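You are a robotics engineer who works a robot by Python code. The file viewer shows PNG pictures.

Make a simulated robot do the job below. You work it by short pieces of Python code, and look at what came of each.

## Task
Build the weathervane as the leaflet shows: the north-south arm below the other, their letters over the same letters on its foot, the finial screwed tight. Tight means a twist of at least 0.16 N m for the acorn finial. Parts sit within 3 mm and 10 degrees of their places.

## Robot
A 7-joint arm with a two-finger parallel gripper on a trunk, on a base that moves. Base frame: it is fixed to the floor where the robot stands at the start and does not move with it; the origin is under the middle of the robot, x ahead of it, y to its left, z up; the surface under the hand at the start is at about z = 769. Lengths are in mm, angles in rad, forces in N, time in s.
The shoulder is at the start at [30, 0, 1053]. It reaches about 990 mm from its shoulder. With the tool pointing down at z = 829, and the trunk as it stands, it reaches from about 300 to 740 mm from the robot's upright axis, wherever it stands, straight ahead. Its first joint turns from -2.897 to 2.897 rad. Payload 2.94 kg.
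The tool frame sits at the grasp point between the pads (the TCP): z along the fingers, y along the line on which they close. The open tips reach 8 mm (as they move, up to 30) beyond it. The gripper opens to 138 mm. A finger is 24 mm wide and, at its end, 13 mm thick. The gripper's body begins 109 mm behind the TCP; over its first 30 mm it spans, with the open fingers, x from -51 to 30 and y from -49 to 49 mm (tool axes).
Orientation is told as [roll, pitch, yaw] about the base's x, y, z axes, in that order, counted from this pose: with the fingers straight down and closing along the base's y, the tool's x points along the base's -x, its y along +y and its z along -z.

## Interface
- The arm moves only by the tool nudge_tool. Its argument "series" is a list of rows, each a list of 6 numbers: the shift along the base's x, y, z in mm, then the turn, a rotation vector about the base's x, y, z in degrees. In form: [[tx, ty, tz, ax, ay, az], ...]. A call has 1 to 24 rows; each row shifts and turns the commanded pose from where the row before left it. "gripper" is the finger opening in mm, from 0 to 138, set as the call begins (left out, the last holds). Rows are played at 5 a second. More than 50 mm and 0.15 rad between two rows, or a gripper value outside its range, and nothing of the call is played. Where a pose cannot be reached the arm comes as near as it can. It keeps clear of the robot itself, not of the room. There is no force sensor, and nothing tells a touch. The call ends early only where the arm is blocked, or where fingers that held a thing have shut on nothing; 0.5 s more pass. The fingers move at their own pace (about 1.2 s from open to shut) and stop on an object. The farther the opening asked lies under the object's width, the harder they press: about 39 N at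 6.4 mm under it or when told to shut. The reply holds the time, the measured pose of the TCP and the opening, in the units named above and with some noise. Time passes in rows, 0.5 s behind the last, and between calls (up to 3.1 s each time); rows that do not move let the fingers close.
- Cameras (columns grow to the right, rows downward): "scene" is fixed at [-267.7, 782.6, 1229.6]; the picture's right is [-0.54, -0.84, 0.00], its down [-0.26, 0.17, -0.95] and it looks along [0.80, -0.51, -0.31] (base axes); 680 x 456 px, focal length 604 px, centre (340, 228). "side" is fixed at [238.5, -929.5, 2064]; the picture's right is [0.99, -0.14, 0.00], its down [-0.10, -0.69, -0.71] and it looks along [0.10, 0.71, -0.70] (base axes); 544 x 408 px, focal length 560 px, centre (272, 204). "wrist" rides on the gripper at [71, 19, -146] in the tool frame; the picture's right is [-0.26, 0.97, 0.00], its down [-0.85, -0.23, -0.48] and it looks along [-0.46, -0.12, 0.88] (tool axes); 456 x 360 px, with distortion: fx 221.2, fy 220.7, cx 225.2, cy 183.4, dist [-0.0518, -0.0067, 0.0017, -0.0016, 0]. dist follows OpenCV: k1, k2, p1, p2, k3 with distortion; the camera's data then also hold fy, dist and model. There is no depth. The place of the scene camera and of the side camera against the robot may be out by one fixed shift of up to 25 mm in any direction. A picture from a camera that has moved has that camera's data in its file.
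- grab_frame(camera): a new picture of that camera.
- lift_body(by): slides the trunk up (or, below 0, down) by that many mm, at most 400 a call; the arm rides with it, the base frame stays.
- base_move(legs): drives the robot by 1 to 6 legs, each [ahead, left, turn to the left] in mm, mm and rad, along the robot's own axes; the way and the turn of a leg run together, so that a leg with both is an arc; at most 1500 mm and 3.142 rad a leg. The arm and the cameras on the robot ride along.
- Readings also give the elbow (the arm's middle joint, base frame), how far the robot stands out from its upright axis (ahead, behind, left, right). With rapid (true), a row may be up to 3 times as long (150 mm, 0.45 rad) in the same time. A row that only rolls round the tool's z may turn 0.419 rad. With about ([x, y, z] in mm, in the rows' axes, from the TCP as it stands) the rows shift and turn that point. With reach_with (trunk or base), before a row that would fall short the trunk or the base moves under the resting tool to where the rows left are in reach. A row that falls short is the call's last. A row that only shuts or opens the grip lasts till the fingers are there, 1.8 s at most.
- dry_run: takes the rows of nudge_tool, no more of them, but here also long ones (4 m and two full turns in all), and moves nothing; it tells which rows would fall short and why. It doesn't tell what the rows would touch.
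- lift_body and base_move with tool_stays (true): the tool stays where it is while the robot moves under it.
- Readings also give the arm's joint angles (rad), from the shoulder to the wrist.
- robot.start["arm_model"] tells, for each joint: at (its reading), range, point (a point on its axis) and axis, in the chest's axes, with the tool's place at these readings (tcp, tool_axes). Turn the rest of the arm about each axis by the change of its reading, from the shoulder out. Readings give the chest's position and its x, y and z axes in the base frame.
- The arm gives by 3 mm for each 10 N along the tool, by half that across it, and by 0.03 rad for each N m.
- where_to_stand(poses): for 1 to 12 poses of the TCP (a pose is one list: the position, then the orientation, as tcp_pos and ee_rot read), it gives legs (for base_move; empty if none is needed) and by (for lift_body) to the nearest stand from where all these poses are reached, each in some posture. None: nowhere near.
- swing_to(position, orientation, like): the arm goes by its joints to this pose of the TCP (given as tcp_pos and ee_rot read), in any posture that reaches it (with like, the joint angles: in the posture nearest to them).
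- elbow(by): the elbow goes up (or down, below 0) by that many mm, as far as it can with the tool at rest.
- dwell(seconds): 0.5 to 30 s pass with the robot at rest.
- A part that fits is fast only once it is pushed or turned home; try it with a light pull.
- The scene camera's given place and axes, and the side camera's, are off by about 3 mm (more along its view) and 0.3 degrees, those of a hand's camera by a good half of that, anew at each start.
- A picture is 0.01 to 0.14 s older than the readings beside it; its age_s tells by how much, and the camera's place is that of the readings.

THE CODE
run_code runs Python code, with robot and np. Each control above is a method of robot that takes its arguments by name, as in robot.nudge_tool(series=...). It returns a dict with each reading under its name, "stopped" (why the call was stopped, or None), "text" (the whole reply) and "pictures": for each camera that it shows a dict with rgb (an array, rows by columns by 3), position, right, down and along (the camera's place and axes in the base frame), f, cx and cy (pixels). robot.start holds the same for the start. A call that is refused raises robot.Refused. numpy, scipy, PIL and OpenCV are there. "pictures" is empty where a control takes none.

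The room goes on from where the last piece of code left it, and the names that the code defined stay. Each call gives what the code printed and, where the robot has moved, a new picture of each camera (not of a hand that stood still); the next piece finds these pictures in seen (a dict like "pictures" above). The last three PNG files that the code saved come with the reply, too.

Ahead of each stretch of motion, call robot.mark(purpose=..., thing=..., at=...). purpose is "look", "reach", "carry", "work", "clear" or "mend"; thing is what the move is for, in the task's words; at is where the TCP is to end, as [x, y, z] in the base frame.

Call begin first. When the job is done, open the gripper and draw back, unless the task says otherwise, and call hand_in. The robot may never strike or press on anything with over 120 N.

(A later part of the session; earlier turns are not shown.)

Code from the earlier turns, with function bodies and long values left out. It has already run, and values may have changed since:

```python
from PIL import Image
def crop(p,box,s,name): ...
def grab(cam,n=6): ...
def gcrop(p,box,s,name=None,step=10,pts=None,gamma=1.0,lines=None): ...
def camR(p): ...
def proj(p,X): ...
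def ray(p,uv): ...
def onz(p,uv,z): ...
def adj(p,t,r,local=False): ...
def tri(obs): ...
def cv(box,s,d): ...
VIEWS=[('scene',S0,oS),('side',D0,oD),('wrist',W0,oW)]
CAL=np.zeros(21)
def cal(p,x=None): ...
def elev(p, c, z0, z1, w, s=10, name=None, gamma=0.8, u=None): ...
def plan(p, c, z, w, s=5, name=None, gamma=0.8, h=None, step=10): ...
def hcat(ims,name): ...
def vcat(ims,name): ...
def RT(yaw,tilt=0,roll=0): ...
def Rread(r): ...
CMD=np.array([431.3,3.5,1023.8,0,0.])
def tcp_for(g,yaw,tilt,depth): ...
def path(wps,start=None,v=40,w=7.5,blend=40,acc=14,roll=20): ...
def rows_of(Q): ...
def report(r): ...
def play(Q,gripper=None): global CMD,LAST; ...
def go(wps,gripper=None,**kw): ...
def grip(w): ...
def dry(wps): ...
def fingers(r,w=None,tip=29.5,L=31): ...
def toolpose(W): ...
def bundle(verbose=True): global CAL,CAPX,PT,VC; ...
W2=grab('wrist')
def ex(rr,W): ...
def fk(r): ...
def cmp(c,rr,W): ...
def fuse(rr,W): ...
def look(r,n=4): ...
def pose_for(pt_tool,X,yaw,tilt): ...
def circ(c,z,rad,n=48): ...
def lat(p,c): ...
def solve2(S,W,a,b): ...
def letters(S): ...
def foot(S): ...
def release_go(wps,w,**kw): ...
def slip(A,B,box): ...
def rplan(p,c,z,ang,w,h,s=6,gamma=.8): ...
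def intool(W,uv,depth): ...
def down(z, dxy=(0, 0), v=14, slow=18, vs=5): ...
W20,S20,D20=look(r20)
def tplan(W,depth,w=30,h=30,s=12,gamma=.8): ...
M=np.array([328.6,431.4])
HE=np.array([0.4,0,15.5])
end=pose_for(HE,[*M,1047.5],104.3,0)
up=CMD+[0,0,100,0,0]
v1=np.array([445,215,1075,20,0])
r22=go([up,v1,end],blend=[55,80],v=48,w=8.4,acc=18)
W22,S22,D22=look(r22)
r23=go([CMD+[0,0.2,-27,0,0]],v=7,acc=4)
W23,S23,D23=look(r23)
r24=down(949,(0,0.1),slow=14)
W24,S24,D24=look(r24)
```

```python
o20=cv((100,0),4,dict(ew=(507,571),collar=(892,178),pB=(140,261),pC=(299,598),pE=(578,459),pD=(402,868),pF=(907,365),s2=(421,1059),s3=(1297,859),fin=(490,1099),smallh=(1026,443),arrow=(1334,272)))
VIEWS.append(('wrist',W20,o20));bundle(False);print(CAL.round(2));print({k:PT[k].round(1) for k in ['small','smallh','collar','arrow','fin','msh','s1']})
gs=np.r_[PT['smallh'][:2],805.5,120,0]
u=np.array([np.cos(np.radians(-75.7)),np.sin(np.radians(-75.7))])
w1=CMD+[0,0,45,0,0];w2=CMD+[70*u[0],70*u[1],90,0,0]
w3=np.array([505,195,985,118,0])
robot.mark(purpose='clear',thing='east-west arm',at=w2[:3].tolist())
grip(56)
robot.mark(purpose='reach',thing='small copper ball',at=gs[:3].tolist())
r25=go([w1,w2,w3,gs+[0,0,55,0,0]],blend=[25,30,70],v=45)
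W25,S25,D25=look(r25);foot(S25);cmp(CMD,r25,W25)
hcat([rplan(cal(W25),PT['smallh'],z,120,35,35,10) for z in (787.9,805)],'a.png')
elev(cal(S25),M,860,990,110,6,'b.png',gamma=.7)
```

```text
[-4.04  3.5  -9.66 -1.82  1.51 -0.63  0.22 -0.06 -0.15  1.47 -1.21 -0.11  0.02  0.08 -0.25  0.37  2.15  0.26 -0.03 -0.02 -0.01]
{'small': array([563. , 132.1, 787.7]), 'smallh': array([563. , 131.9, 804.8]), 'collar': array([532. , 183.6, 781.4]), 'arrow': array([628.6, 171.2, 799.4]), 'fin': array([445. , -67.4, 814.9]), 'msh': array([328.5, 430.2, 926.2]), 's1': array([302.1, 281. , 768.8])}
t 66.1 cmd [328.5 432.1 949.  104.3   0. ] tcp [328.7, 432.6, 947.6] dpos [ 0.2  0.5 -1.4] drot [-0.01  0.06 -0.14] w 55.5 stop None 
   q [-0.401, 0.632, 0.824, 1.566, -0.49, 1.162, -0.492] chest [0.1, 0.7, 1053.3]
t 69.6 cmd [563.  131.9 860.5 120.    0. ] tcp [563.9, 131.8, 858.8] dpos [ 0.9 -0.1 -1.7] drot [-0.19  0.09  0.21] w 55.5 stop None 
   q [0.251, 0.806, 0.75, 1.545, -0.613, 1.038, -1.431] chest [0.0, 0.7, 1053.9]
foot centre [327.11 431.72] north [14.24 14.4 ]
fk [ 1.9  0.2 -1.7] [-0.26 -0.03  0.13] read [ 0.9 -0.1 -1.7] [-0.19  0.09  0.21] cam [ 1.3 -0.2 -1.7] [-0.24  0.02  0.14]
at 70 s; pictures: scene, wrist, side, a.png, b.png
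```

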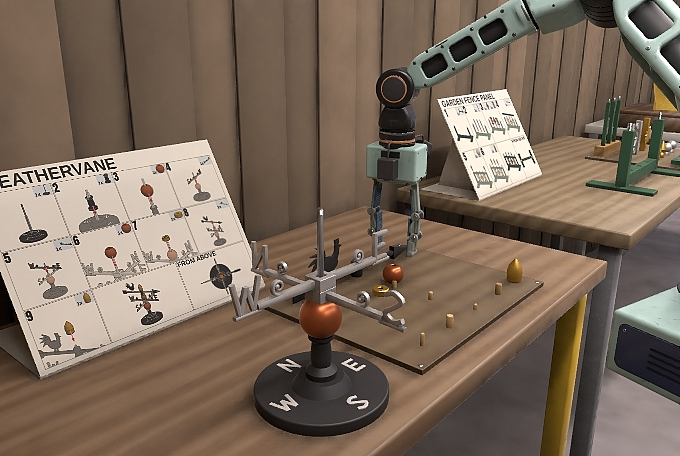

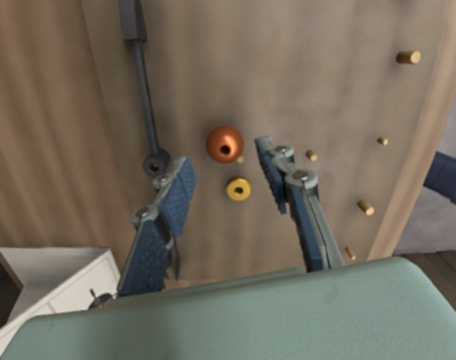

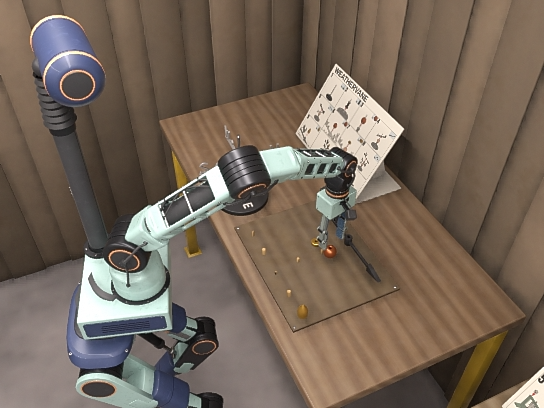

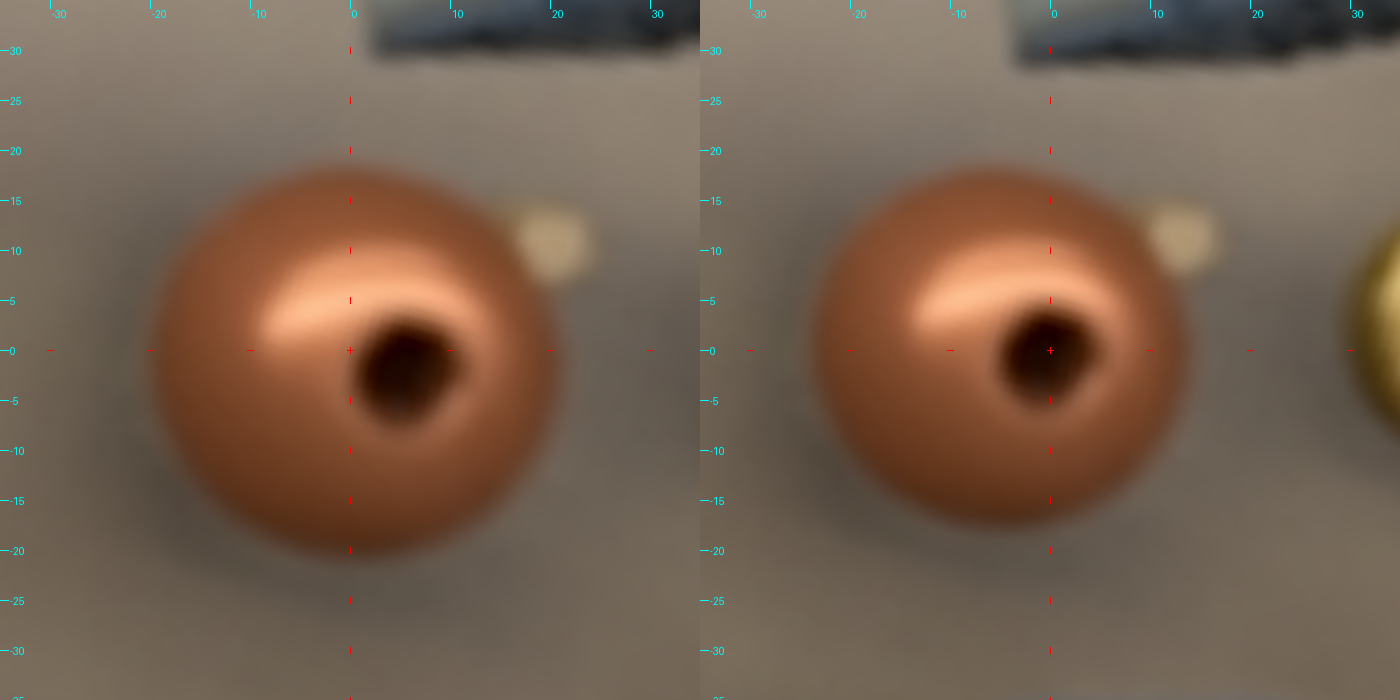

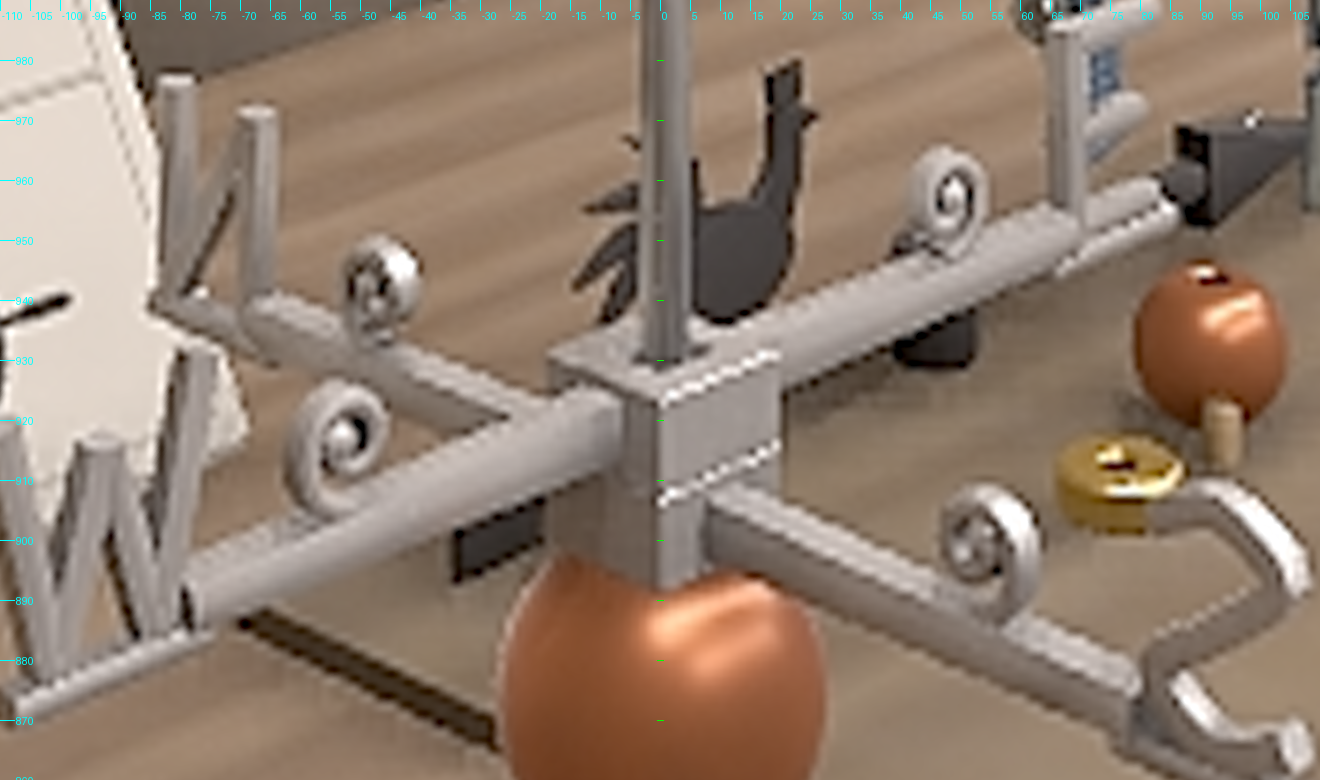

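```python
gs=np.array([563.3,132.5,805.8,120,0])
ra=go([gs],v=20,acc=8);Wa=fuse(ra,grab('wrist',4))
r26=grip(31)
W26,S26,D26=look(r26);cmp(CMD,r26,W26)
dz=W26['fused'][0][2]-787.7;print(dz)
vcat([Image.fromarray(np.hstack([np.array(tplan(W,d,28,25,10)) for d in (dz,dz-17.3)])) for W in (Wa,W26)],'a.png')
```

```text
t 71.0 cmd [563.3 132.5 805.8 120.    0. ] tcp [562.8, 133.3, 804.0] dpos [-0.5  0.8 -1.8] drot [-0.28  0.03  0.21] w 55.5 stop None 
   q [0.216, 0.883, 0.695, 1.571, -0.665, 0.939, -1.393] chest [0.1, 0.7, 1053.9]
t 72.1 cmd [563.3 132.5 805.8 120.    0. ] tcp [563.0, 133.3, 804.0] dpos [-0.3  0.8 -1.8] drot [-0.23 -0.07  0.21] w 38.7 stop None 
   q [0.216, 0.883, 0.695, 1.571, -0.665, 0.939, -1.393] chest [0.1, 0.7, 1053.9]
fk [-0.4  2.  -1.7] [-0.24  0.07  0.26] read [-0.3  0.8 -1.8] [-0.23 -0.07  0.21] cam [-0.7  1.5 -1.8] [-0.23  0.01  0.2 ]
16.257870030774484
at 72 s; pictures: scene, wrist, side, a.png
```

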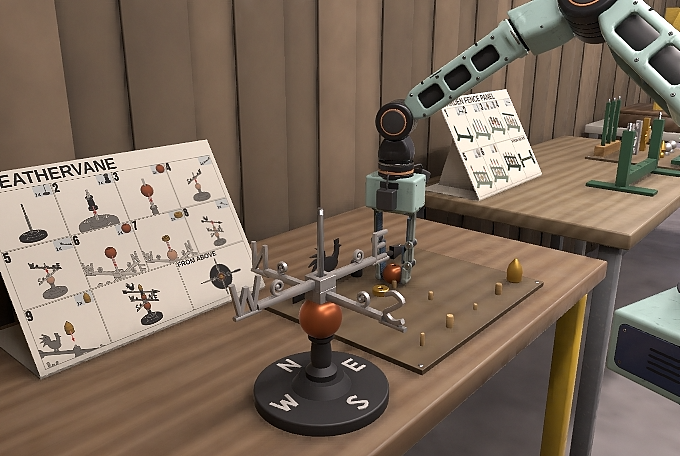

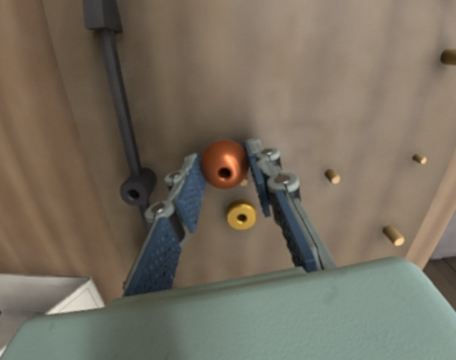

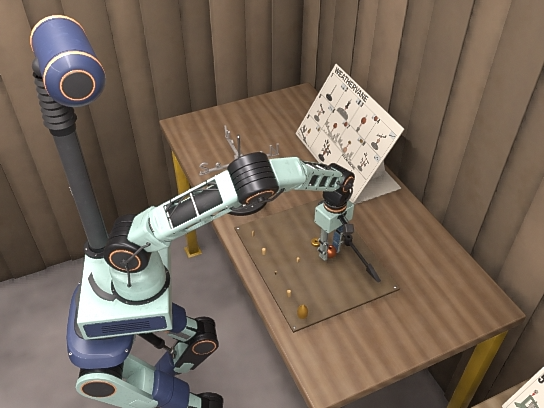

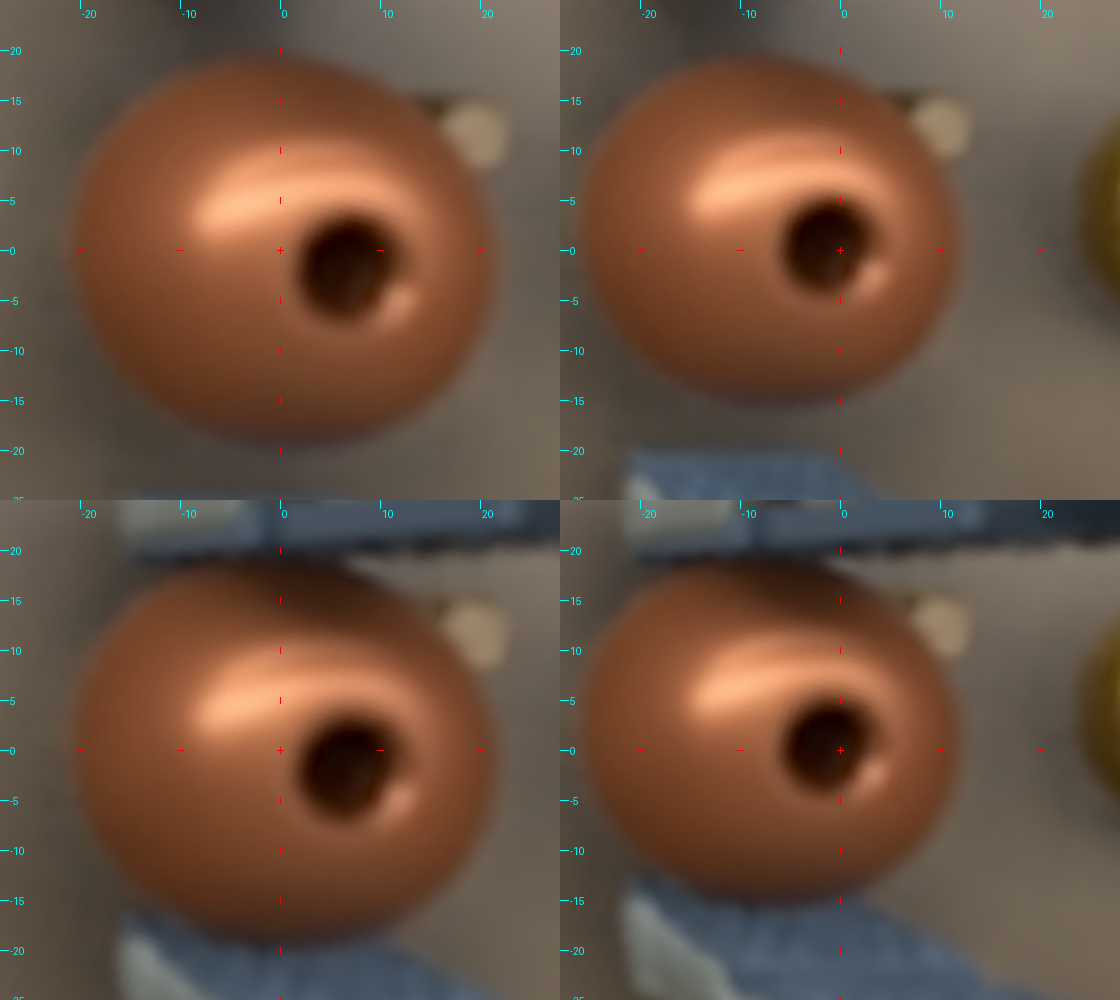

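```python
M=np.array([328.8,431.7]);HS=np.array([0.4,0,16.3])
end=pose_for(HS,[M[0]-.6,M[1]-.4,1047],76,0)
robot.mark(purpose='carry',thing='small copper ball',at=pose_for(HS,[*M,950],76,0)[:3].tolist())
up=CMD+[0,0,110,0,0]
v1=np.array([445,300,1075,92,0])
r27=go([up,v1,end],blend=[70,90],v=45)
W27,S27,D27=look(r27);cmp(CMD,r27,W27);print(slip(W26,W27,(208,145,240,183)))
hcat([elev(cal(S27),M,940,1090,30,7,gamma=.7),elev(cal(W27),M,940,1090,30,7,gamma=.7),rplan(cal(W27),M,932,14.3,35,35,9)],'a.png')
```

```text
t 75.5 cmd [ 328.3  431.7 1063.3   76.     0. ] tcp [329.0, 432.2, 1062.6] dpos [ 0.7  0.5 -0.7] drot [-0.13  0.21  0.03] w 38.7 stop None 
   q [-0.45, 0.511, 0.78, 1.353, -0.353, 1.421, -0.11] chest [0.1, 0.6, 1053.5]
fk [ 0.6  1.3 -0.8] [-0.05  0.15  0.07] read [ 0.7  0.5 -0.7] [-0.13  0.21  0.03] cam [ 0.3  1.2 -0.6] [-0.07  0.19  0.08]
(array([-2, -1]), 0.7205614447593689)
at 76 s; pictures: scene, wrist, side, a.png
```

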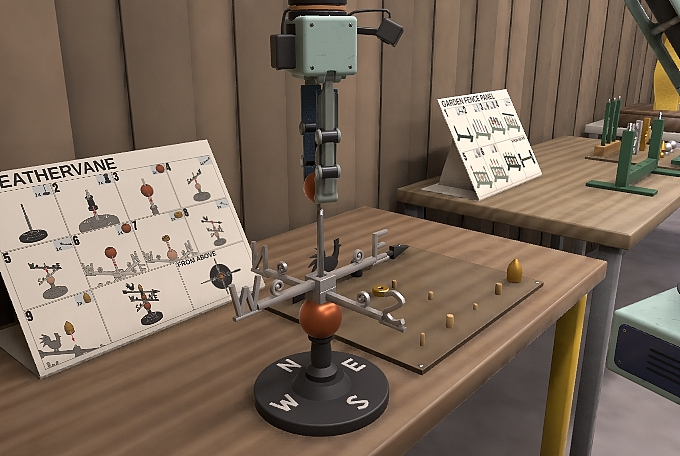

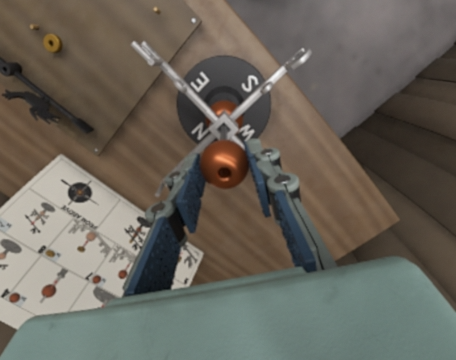

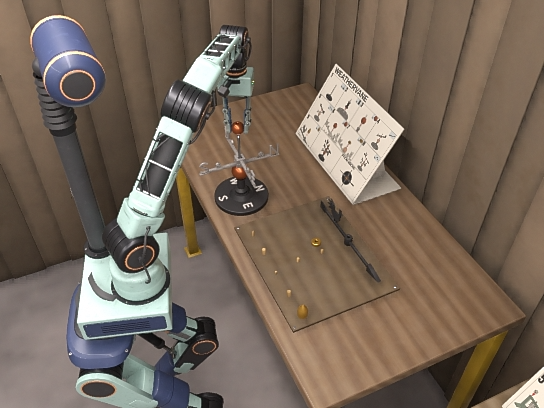

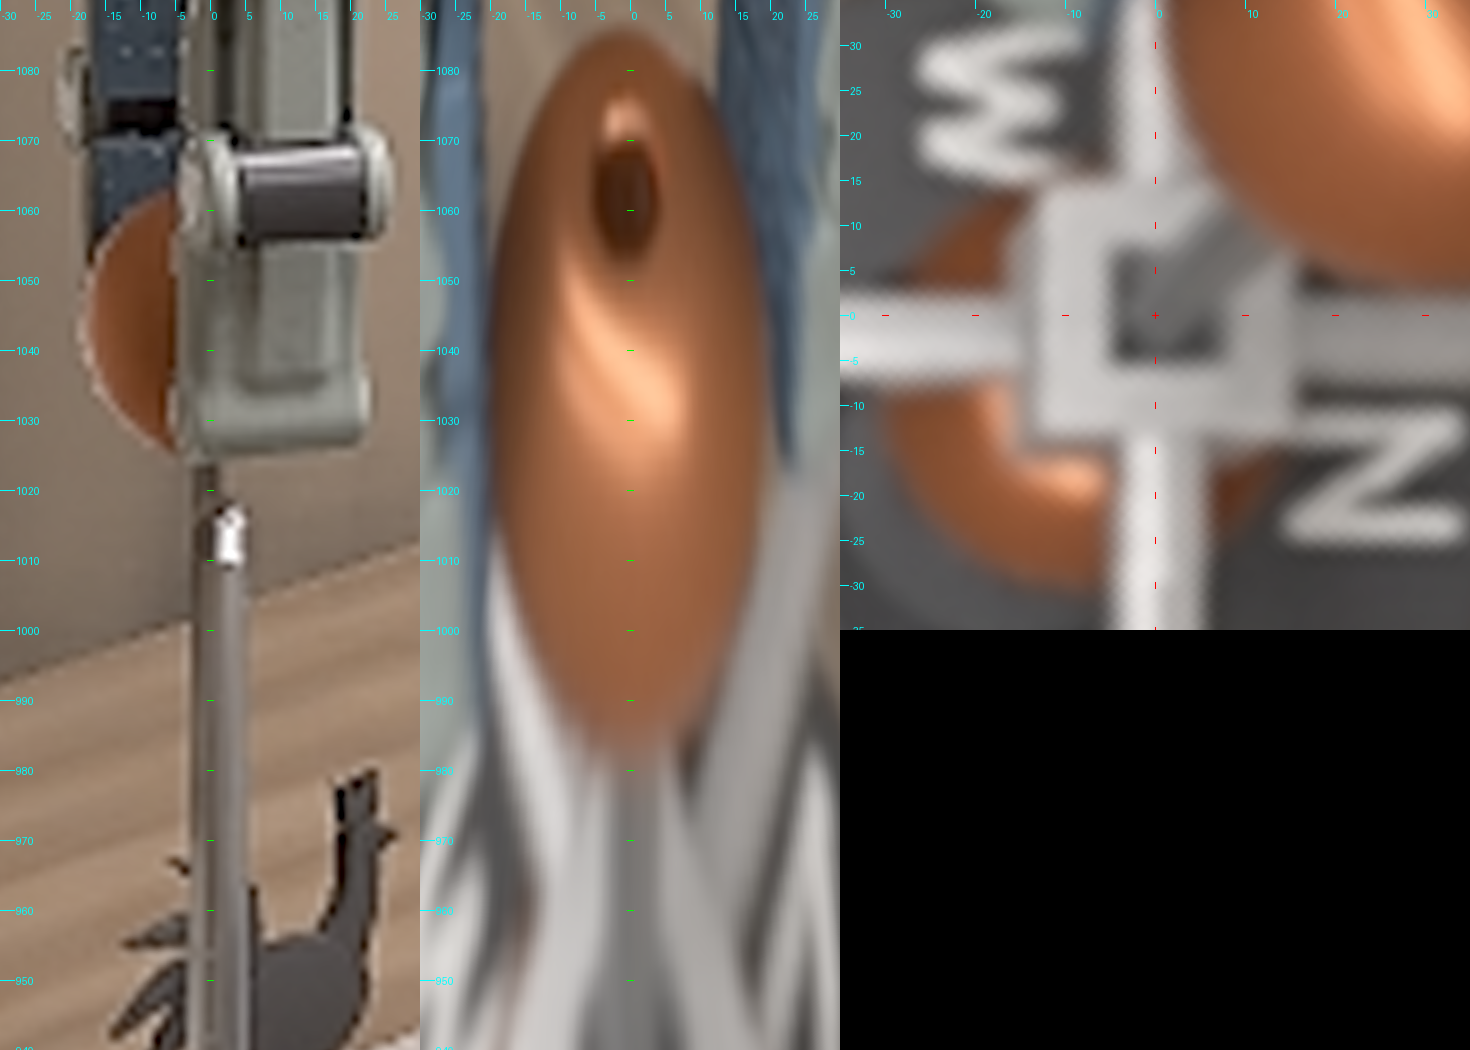

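```python
r28=go([CMD+[0,-0.7,-3,0,0],CMD+[0,-0.7,-20,0,0]],v=6,acc=4,blend=1)
W28,S28,D28=look(r28);cmp(CMD,r28,W28)
e=W28['fused'][0]-CMD[:3];sl=slip(W27,W28,(208,145,240,183));print(e,sl)
ims=[elev(cal(S28),M,920,1070,30,6,gamma=.7),tplan(W28,-1,28,25,10)]
if e[2]<1.0 and np.abs(sl[0]).max()<=0:
    r29=down(967.3,slow=8)
    W29,S29,D29=look(r29);cmp(CMD,r29,W29);foot(S29);print(slip(W27,W29,(203,140,245,163)))
    ims+=[elev(cal(S29),M,890,1040,30,6,gamma=.7)]
hcat(ims,'a.png')
```

```text
t 76.8 cmd [ 328.3  431.  1043.3   76.     0. ] tcp [328.5, 431.5, 1042.4] dpos [ 0.2  0.5 -0.9] drot [0.1  0.39 0.26] w 38.7 stop None 
   q [-0.443, 0.517, 0.773, 1.403, -0.356, 1.367, -0.106] chest [0.2, 0.9, 1053.5]
fk [ 0.8  1.2 -0.9] [0.01 0.25 0.09] read [ 0.2  0.5 -0.9] [0.1  0.39 0.26] cam [ 0.6  0.8 -1.1] [0.02 0.35 0.17]
[ 0.5560342   0.78168457 -1.06451398] (array([0, 0]), 0.9981014132499695)
t 78.9 cmd [328.3 431.  967.3  76.    0. ] tcp [330.2, 431.5, 965.8] dpos [ 1.9  0.5 -1.5] drot [0.07 0.28 0.26] w 38.7 stop None 
   q [-0.456, 0.576, 0.733, 1.538, -0.4, 1.185, -0.07] chest [0.0, 0.6, 1053.5]
fk [ 0.4  2.2 -0.6] [0.02 0.23 0.27] read [ 1.9  0.5 -1.5] [0.07 0.28 0.26] cam [ 0.9  1.5 -0.8] [0.03 0.21 0.21]
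foot centre [327.02 431.63] north [14.18 14.42]
(array([0, 0]), 0.8872786164283752)
at 79 s; pictures: scene, wrist, side, a.png
```

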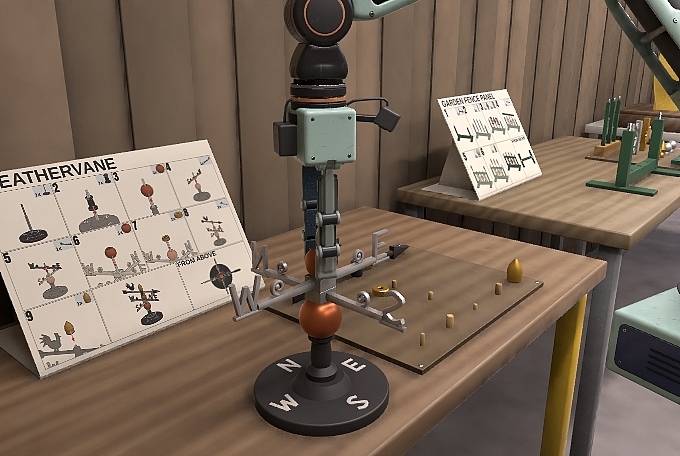

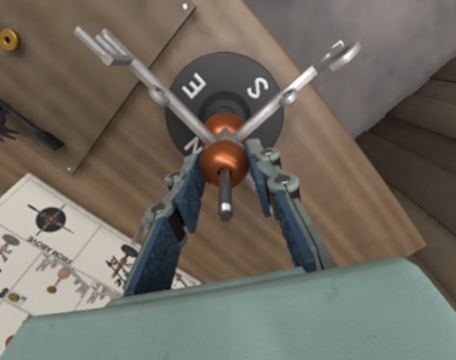

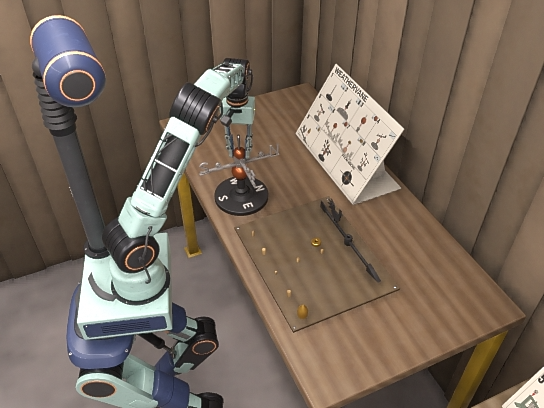

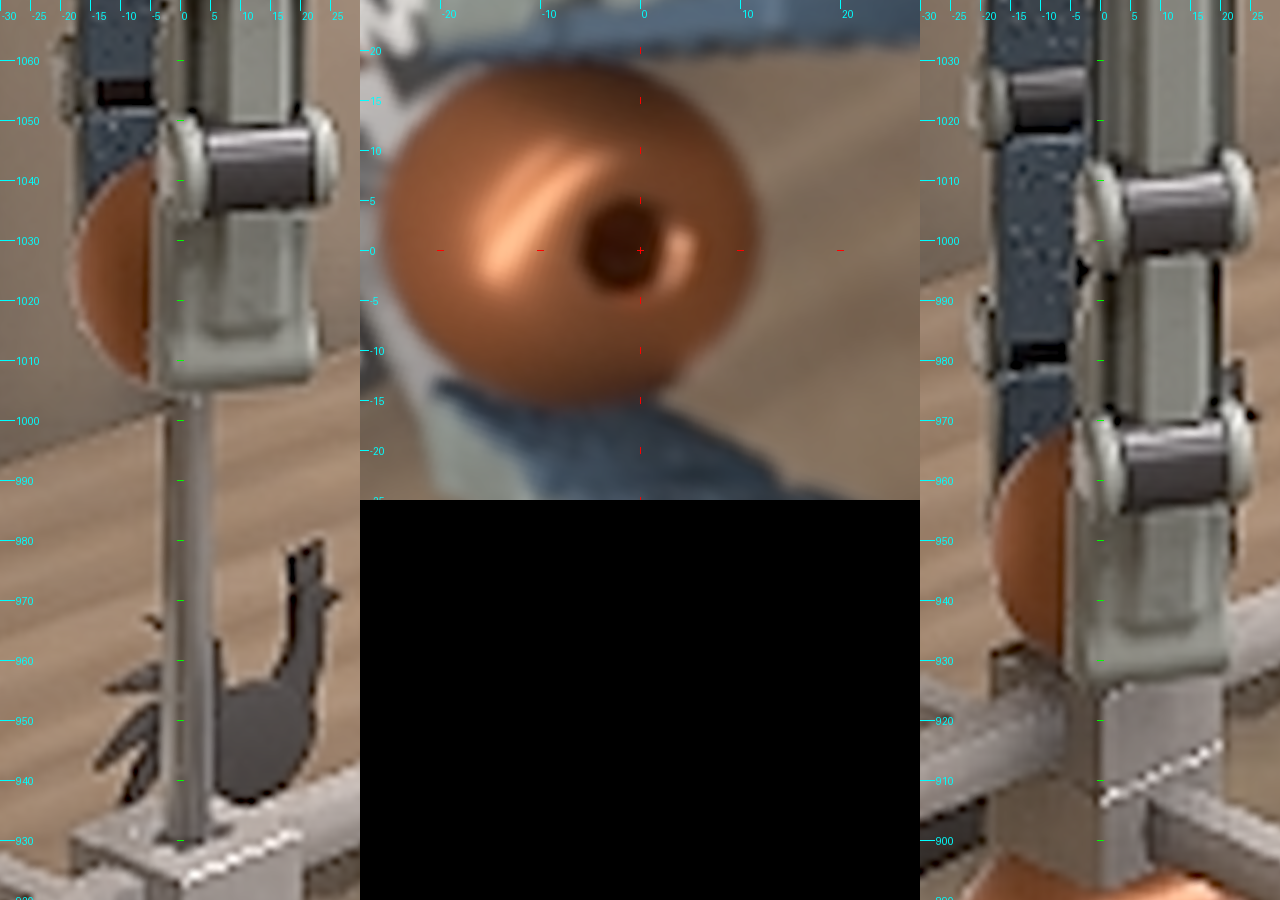

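```python
def dirv(a): return np.array([np.cos(np.radians(a)),np.sin(np.radians(a))])
gc=np.r_[PT['collar'][:2],802.5,60,0]
u=dirv(-104)
w1=CMD+[0,0,35,0,0];w2=CMD+[60*u[0],60*u[1],85,0,0]
w3=np.array([480,225,1000,64,0])
robot.mark(purpose='clear',thing='small copper ball',at=w2[:3].tolist())
grip(50)
robot.mark(purpose='reach',thing='brass collar',at=gc[:3].tolist())
r30=go([w1,w2,w3,gc+[0,0,50,0,0]],blend=[20,25,70],v=45)
W30,S30,D30=look(r30);foot(S30);cmp(CMD,r30,W30)
hcat([rplan(cal(W30),PT['collar'],781.2,60,45,45,8),elev(cal(S30),M,890,1030,30,6,gamma=.7)],'a.png')
```

```text
t 79.5 cmd [328.3 431.  967.3  76.    0. ] tcp [328.5, 430.9, 965.4] dpos [ 0.2 -0.1 -1.9] drot [0.07 0.28 0.26] w 49.6 stop None 
   q [-0.454, 0.578, 0.731, 1.539, -0.401, 1.182, -0.07] chest [0.1, 0.7, 1053.4]
t 82.7 cmd [532.  183.6 852.5  60.    0. ] tcp [535.6, 183.6, 849.6] dpos [ 3.6 -0.  -2.9] drot [0.28 0.03 0.16] w 49.6 stop None 
   q [0.037, 0.719, 0.545, 1.611, -0.435, 0.934, -0.389] chest [0.1, 0.7, 1053.3]
foot centre [327.09 431.7 ] north [14.21 14.41]
fk [ 3.5 -0.9 -2.2] [ 0.17 -0.01  0.11] read [ 3.6 -0.  -2.9] [0.28 0.03 0.16] cam [ 3.6 -0.6 -2.6] [ 0.18 -0.    0.15]
at 83 s; pictures: scene, wrist, side, a.png
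```

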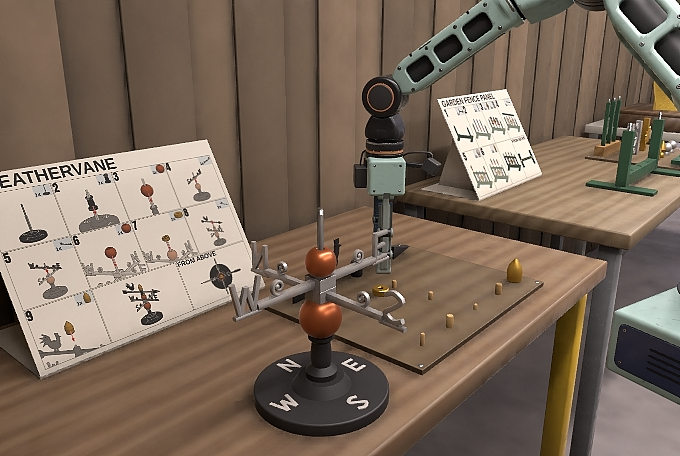

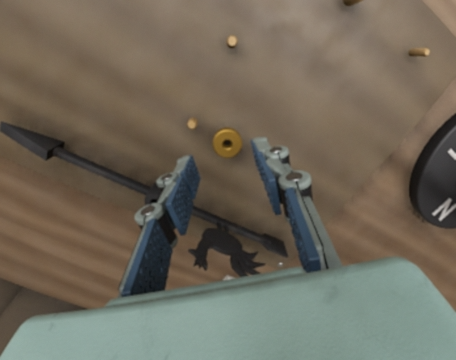

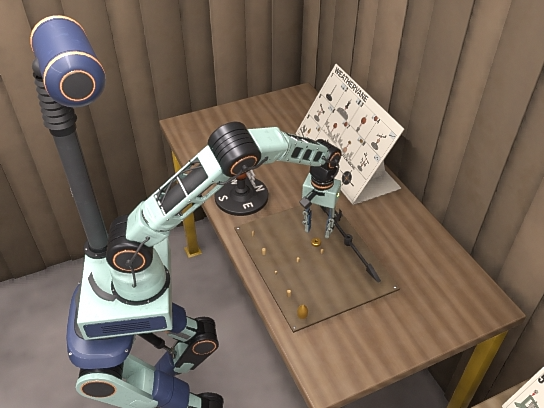

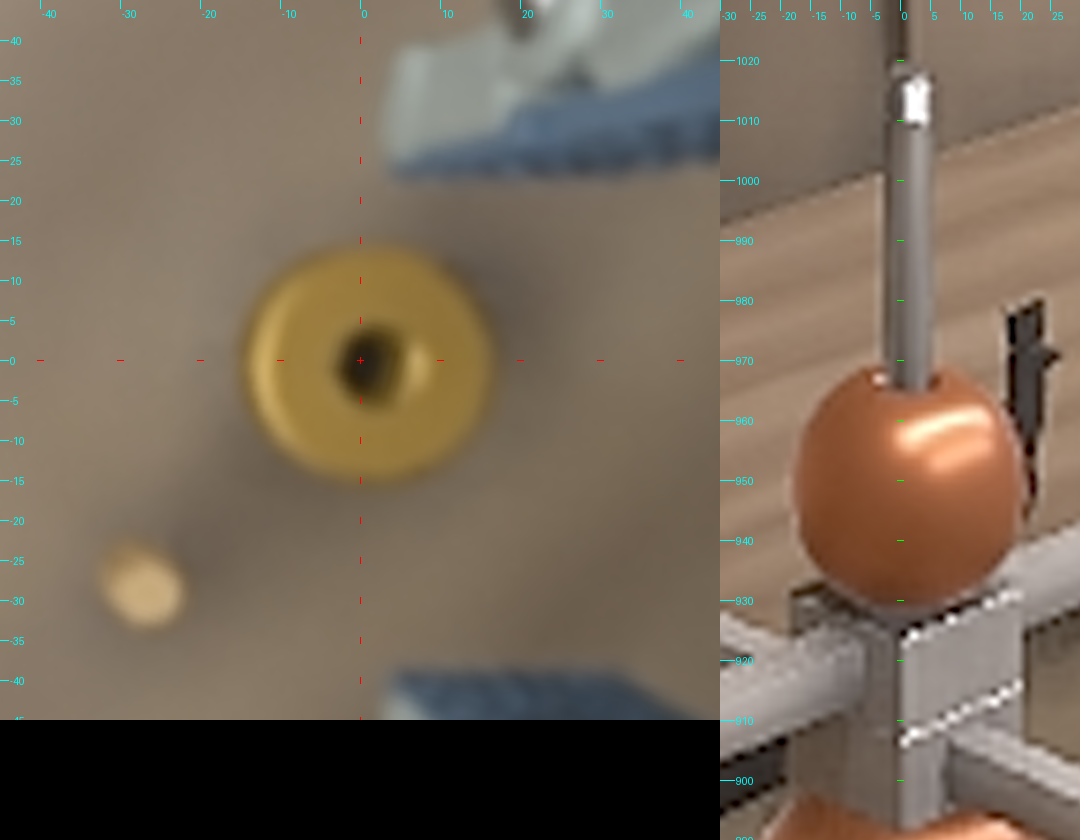

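```python
gc=np.array([532.4,184.4,802.8,60,0])
ra=go([gc],v=14,acc=5);Wa=fuse(ra,grab('wrist',4));cmp(CMD,ra,Wa)
r31=grip(23)
W31,S31,D31=look(r31);cmp(CMD,r31,W31)
dz=W31['fused'][0][2]-781.2;print(dz)
hcat([tplan(W,dz,28,25,12) for W in (Wa,W31)],'a.png')
```

```text
t 84.2 cmd [532.4 184.4 802.8  60.    0. ] tcp [533.4, 185.1, 802.3] dpos [ 1.   0.7 -0.5] drot [0.28 0.03 0.28] w 49.6 stop None 
   q [0.003, 0.794, 0.501, 1.632, -0.475, 0.838, -0.358] chest [0.2, 0.7, 1053.2]
fk [ 1.4  0.9 -1.6] [ 0.17 -0.03  0.3 ] read [ 1.   0.7 -0.5] [0.28 0.03 0.28] cam [ 1.3  0.5 -1.1] [ 0.17 -0.03  0.3 ]
t 85.4 cmd [532.4 184.4 802.8  60.    0. ] tcp [533.4, 185.2, 802.4] dpos [ 1.   0.8 -0.4] drot [ 0.23 -0.06  0.28] w 29.6 stop None 
   q [0.003, 0.794, 0.501, 1.632, -0.475, 0.838, -0.358] chest [0.1, 0.7, 1053.2]
fk [ 1.3  0.9 -1.6] [ 0.17 -0.03  0.3 ] read [ 1.   0.8 -0.4] [ 0.23 -0.06  0.28] cam [ 1.2  0.5 -1. ] [ 0.15 -0.07  0.3 ]
20.583216685562093
at 85 s; pictures: scene, wrist, side, a.png
```

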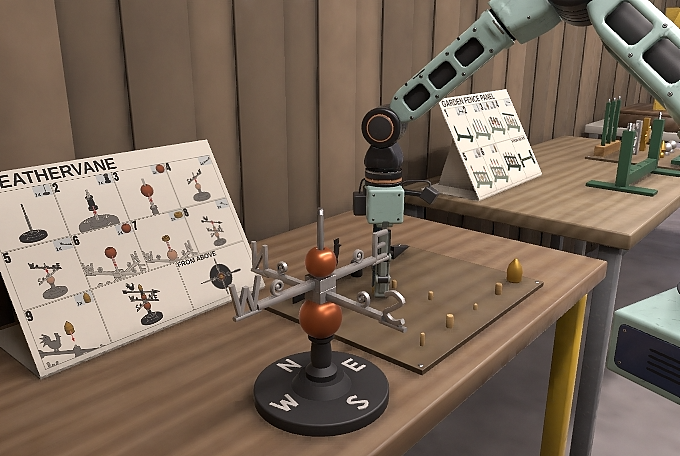

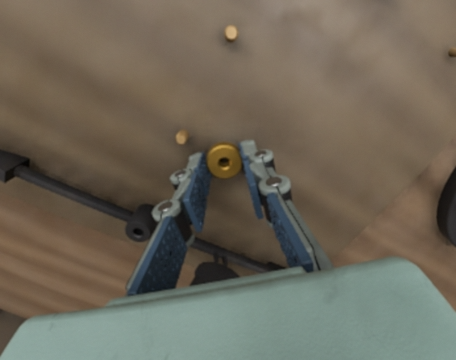

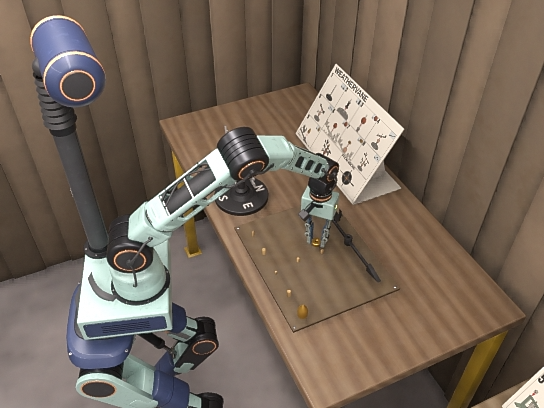

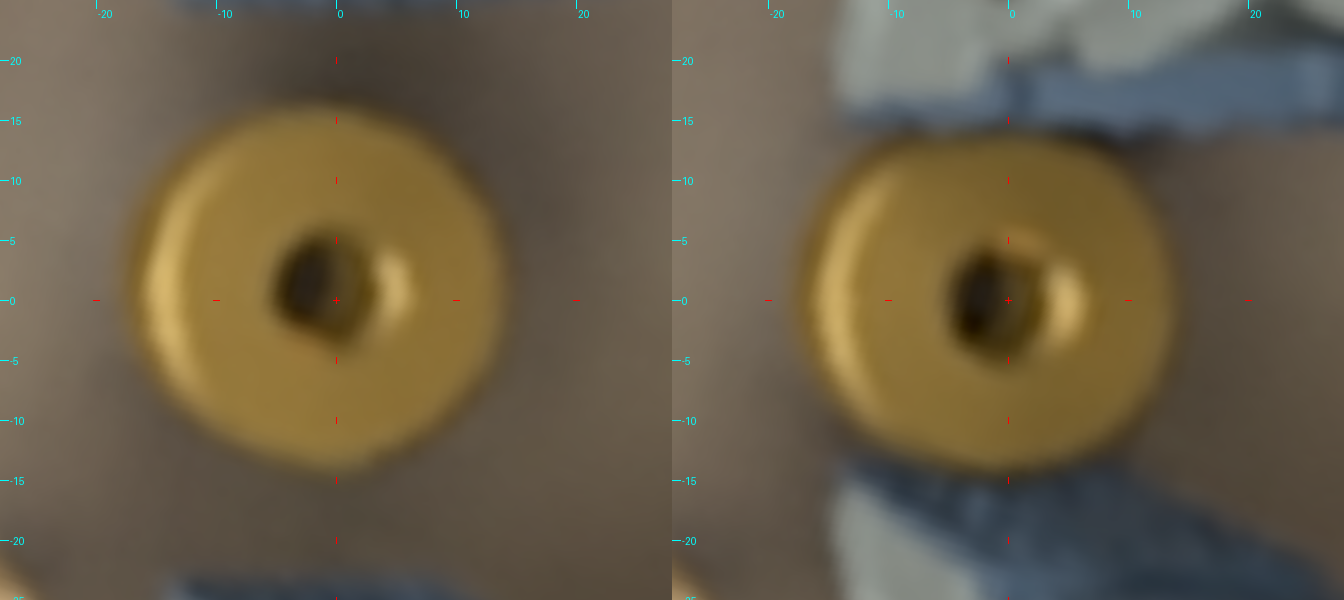

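```python
HC=np.array([0.7,0,20.6])
end=pose_for(HC,[328.2,430.7,1041],76,0)
robot.mark(purpose='carry',thing='brass collar',at=pose_for(HC,[*M,979],76,0)[:3].tolist())
up=CMD+[0,0,120,0,0]
v1=np.array([435,315,1075,70,0])
r32=go([up,v1,end],blend=[70,80],v=45,acc=12)
W32,S32,D32=look(r32);cmp(CMD,r32,W32);print(slip(W31,W32,(210,148,238,175)))
hcat([elev(cal(S32),M,940,1090,30,7,gamma=.7),elev(cal(W32),M,940,1090,30,7,gamma=.7),tplan(W32,20.6,28,25,12)],'a.png')
```

```text
t 88.8 cmd [ 328.4  431.4 1061.6   76.     0. ] tcp [327.8, 433.1, 1060.0] dpos [-0.6  1.7 -1.6] drot [ 0.    0.   -0.14] w 29.6 stop None 
   q [-0.456, 0.51, 0.771, 1.361, -0.351, 1.41, -0.106] chest [0.5, 0.2, 1053.8]
fk [ 0.5  2.  -2.2] [-0.02  0.05 -0.13] read [-0.6  1.7 -1.6] [ 0.    0.   -0.14] cam [-0.1  1.9 -1.5] [-0.03  0.   -0.17]
(array([0, 0]), 0.7059148550033569)
at 89 s; pictures: scene, wrist, side, a.png
```

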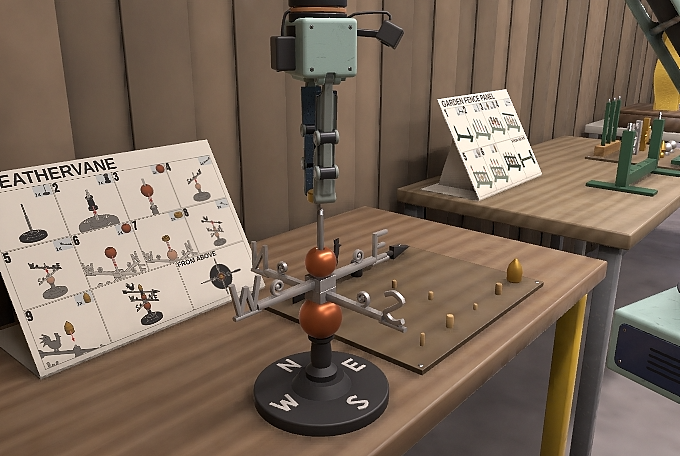

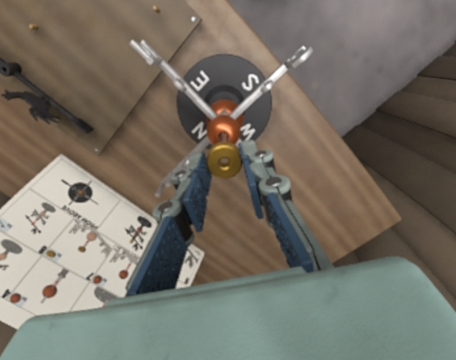

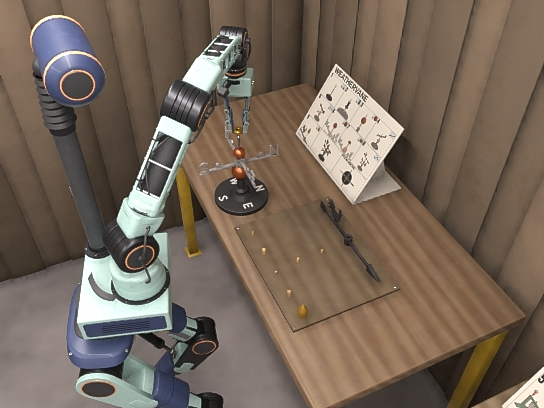

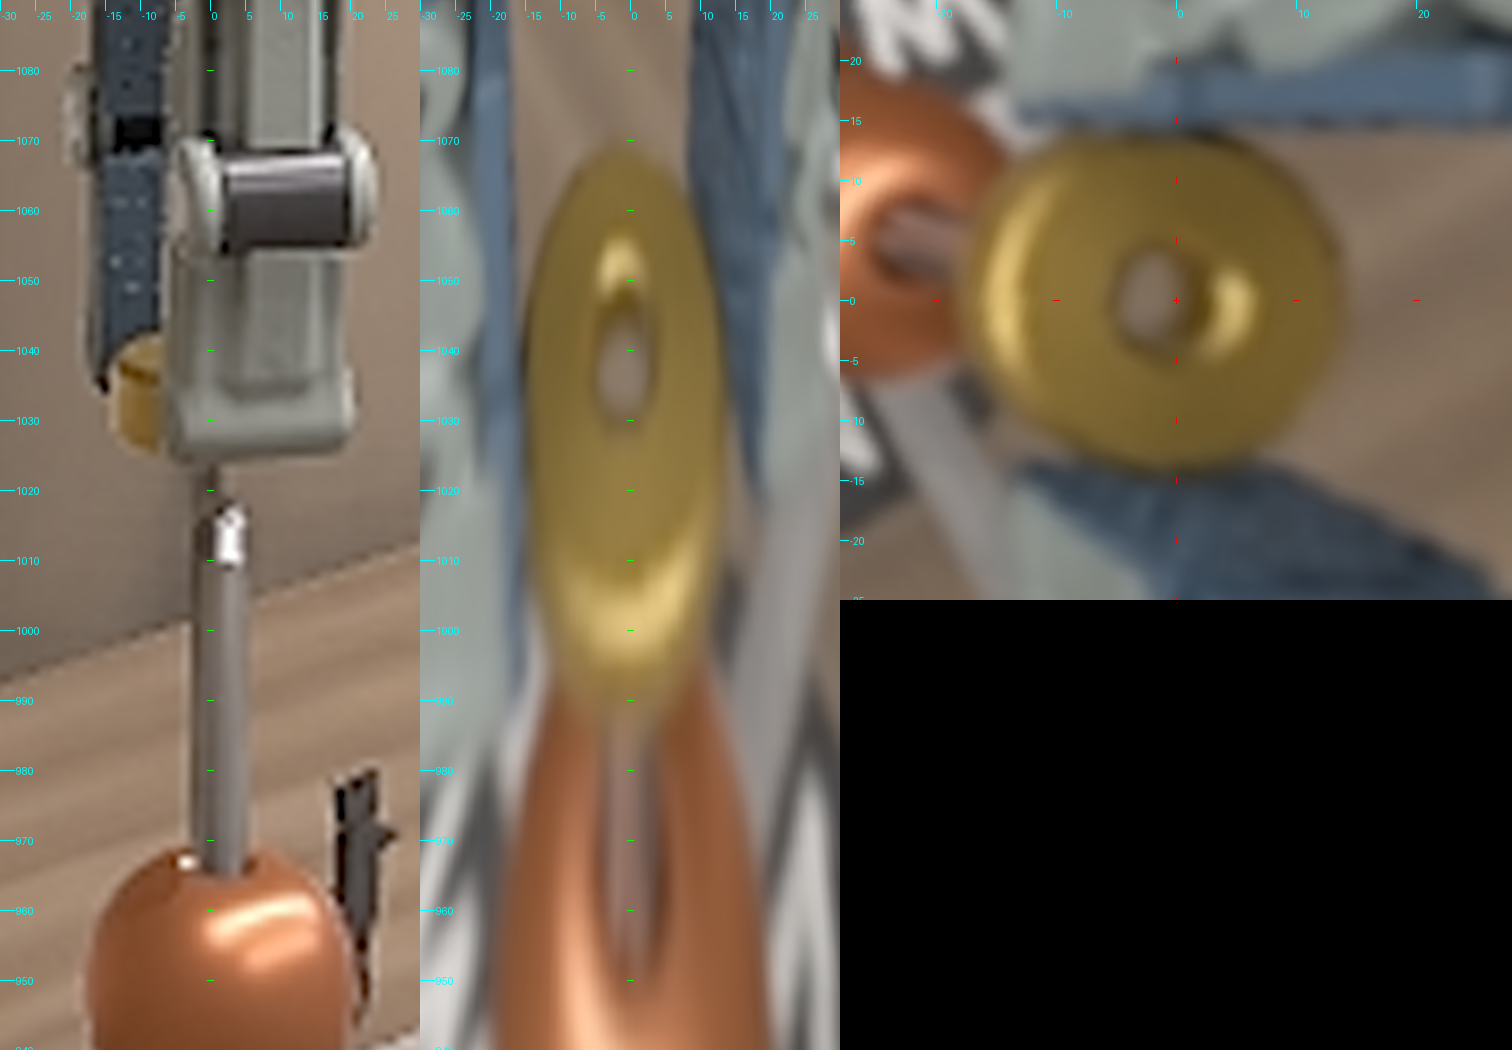

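```python
r33=go([CMD+[0,-0.8,-3,0,0],CMD+[0,-0.8,-17,0,0]],v=5,acc=4,blend=1)
W33,S33,D33=look(r33);cmp(CMD,r33,W33)
e=W33['fused'][0]-CMD[:3];sl=slip(W32,W33,(210,146,238,176));print(e,sl)
ims=[elev(cal(S33),M,920,1070,30,6,gamma=.7),tplan(W33,20.6,28,25,10)]
if e[2]<0.8 and np.abs(sl[0]).max()<=0:
    r34=down(1001,v=10,slow=6)
    W34,S34,D34=look(r34);cmp(CMD,r34,W34);foot(S34);print(slip(W32,W34,(208,143,240,160)))
    ims+=[elev(cal(S34),M,890,1040,30,6,gamma=.7)]
hcat(ims,'a.png')
vcat([rplan(cal(W),PT['arrow'],z,106.5,185,25,5,gamma=.6) for W,z in [(W20,784),(W25,784),(W30,784),(W20,799.2),(W26,799.2)]],'b.png')
vcat([elev(cal(W),PT['arrow'],760,875,185,5,u=dirv(-73.5),gamma=.6) for W in (W2,S22)],'c.png')
```

```text
t 90.1 cmd [ 328.4  430.6 1044.6   76.     0. ] tcp [329.8, 431.6, 1044.1] dpos [ 1.4  1.  -0.5] drot [ 0.13  0.03 -0.14] w 29.6 stop None 
   q [-0.445, 0.513, 0.766, 1.405, -0.353, 1.361, -0.105] chest [0.3, 0.3, 1053.8]
fk [ 2.   1.1 -1.6] [ 0.21  0.04 -0.19] read [ 1.4  1.  -0.5] [ 0.13  0.03 -0.14] cam [ 1.7  0.7 -1.2] [ 0.13  0.06 -0.19]
[ 1.66208698  0.65927462 -1.19716174] (array([0, 0]), 0.9023515582084656)
t 91.7 cmd [ 328.4  430.6 1001.    76.     0. ] tcp [329.5, 431.6, 1000.0] dpos [ 1.1  1.  -1. ] drot [ 0.19  0.07 -0.2 ] w 29.6 stop None 
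   q [-0.449, 0.538, 0.747, 1.494, -0.375, 1.253, -0.082] chest [0.5, 0.3, 1053.8]
fk [ 0.6  1.3 -0.8] [ 0.19 -0.08 -0.15] read [ 1.1  1.  -1. ] [ 0.19  0.07 -0.2 ] cam [ 0.9  1.4 -0.6] [ 0.21 -0.04 -0.22]
foot centre [327.02 431.62] north [14.18 14.44]
(array([0, 0]), 0.8569560050964355)
at 92 s; pictures: scene, wrist, side, a.png, b.png, c.png
```

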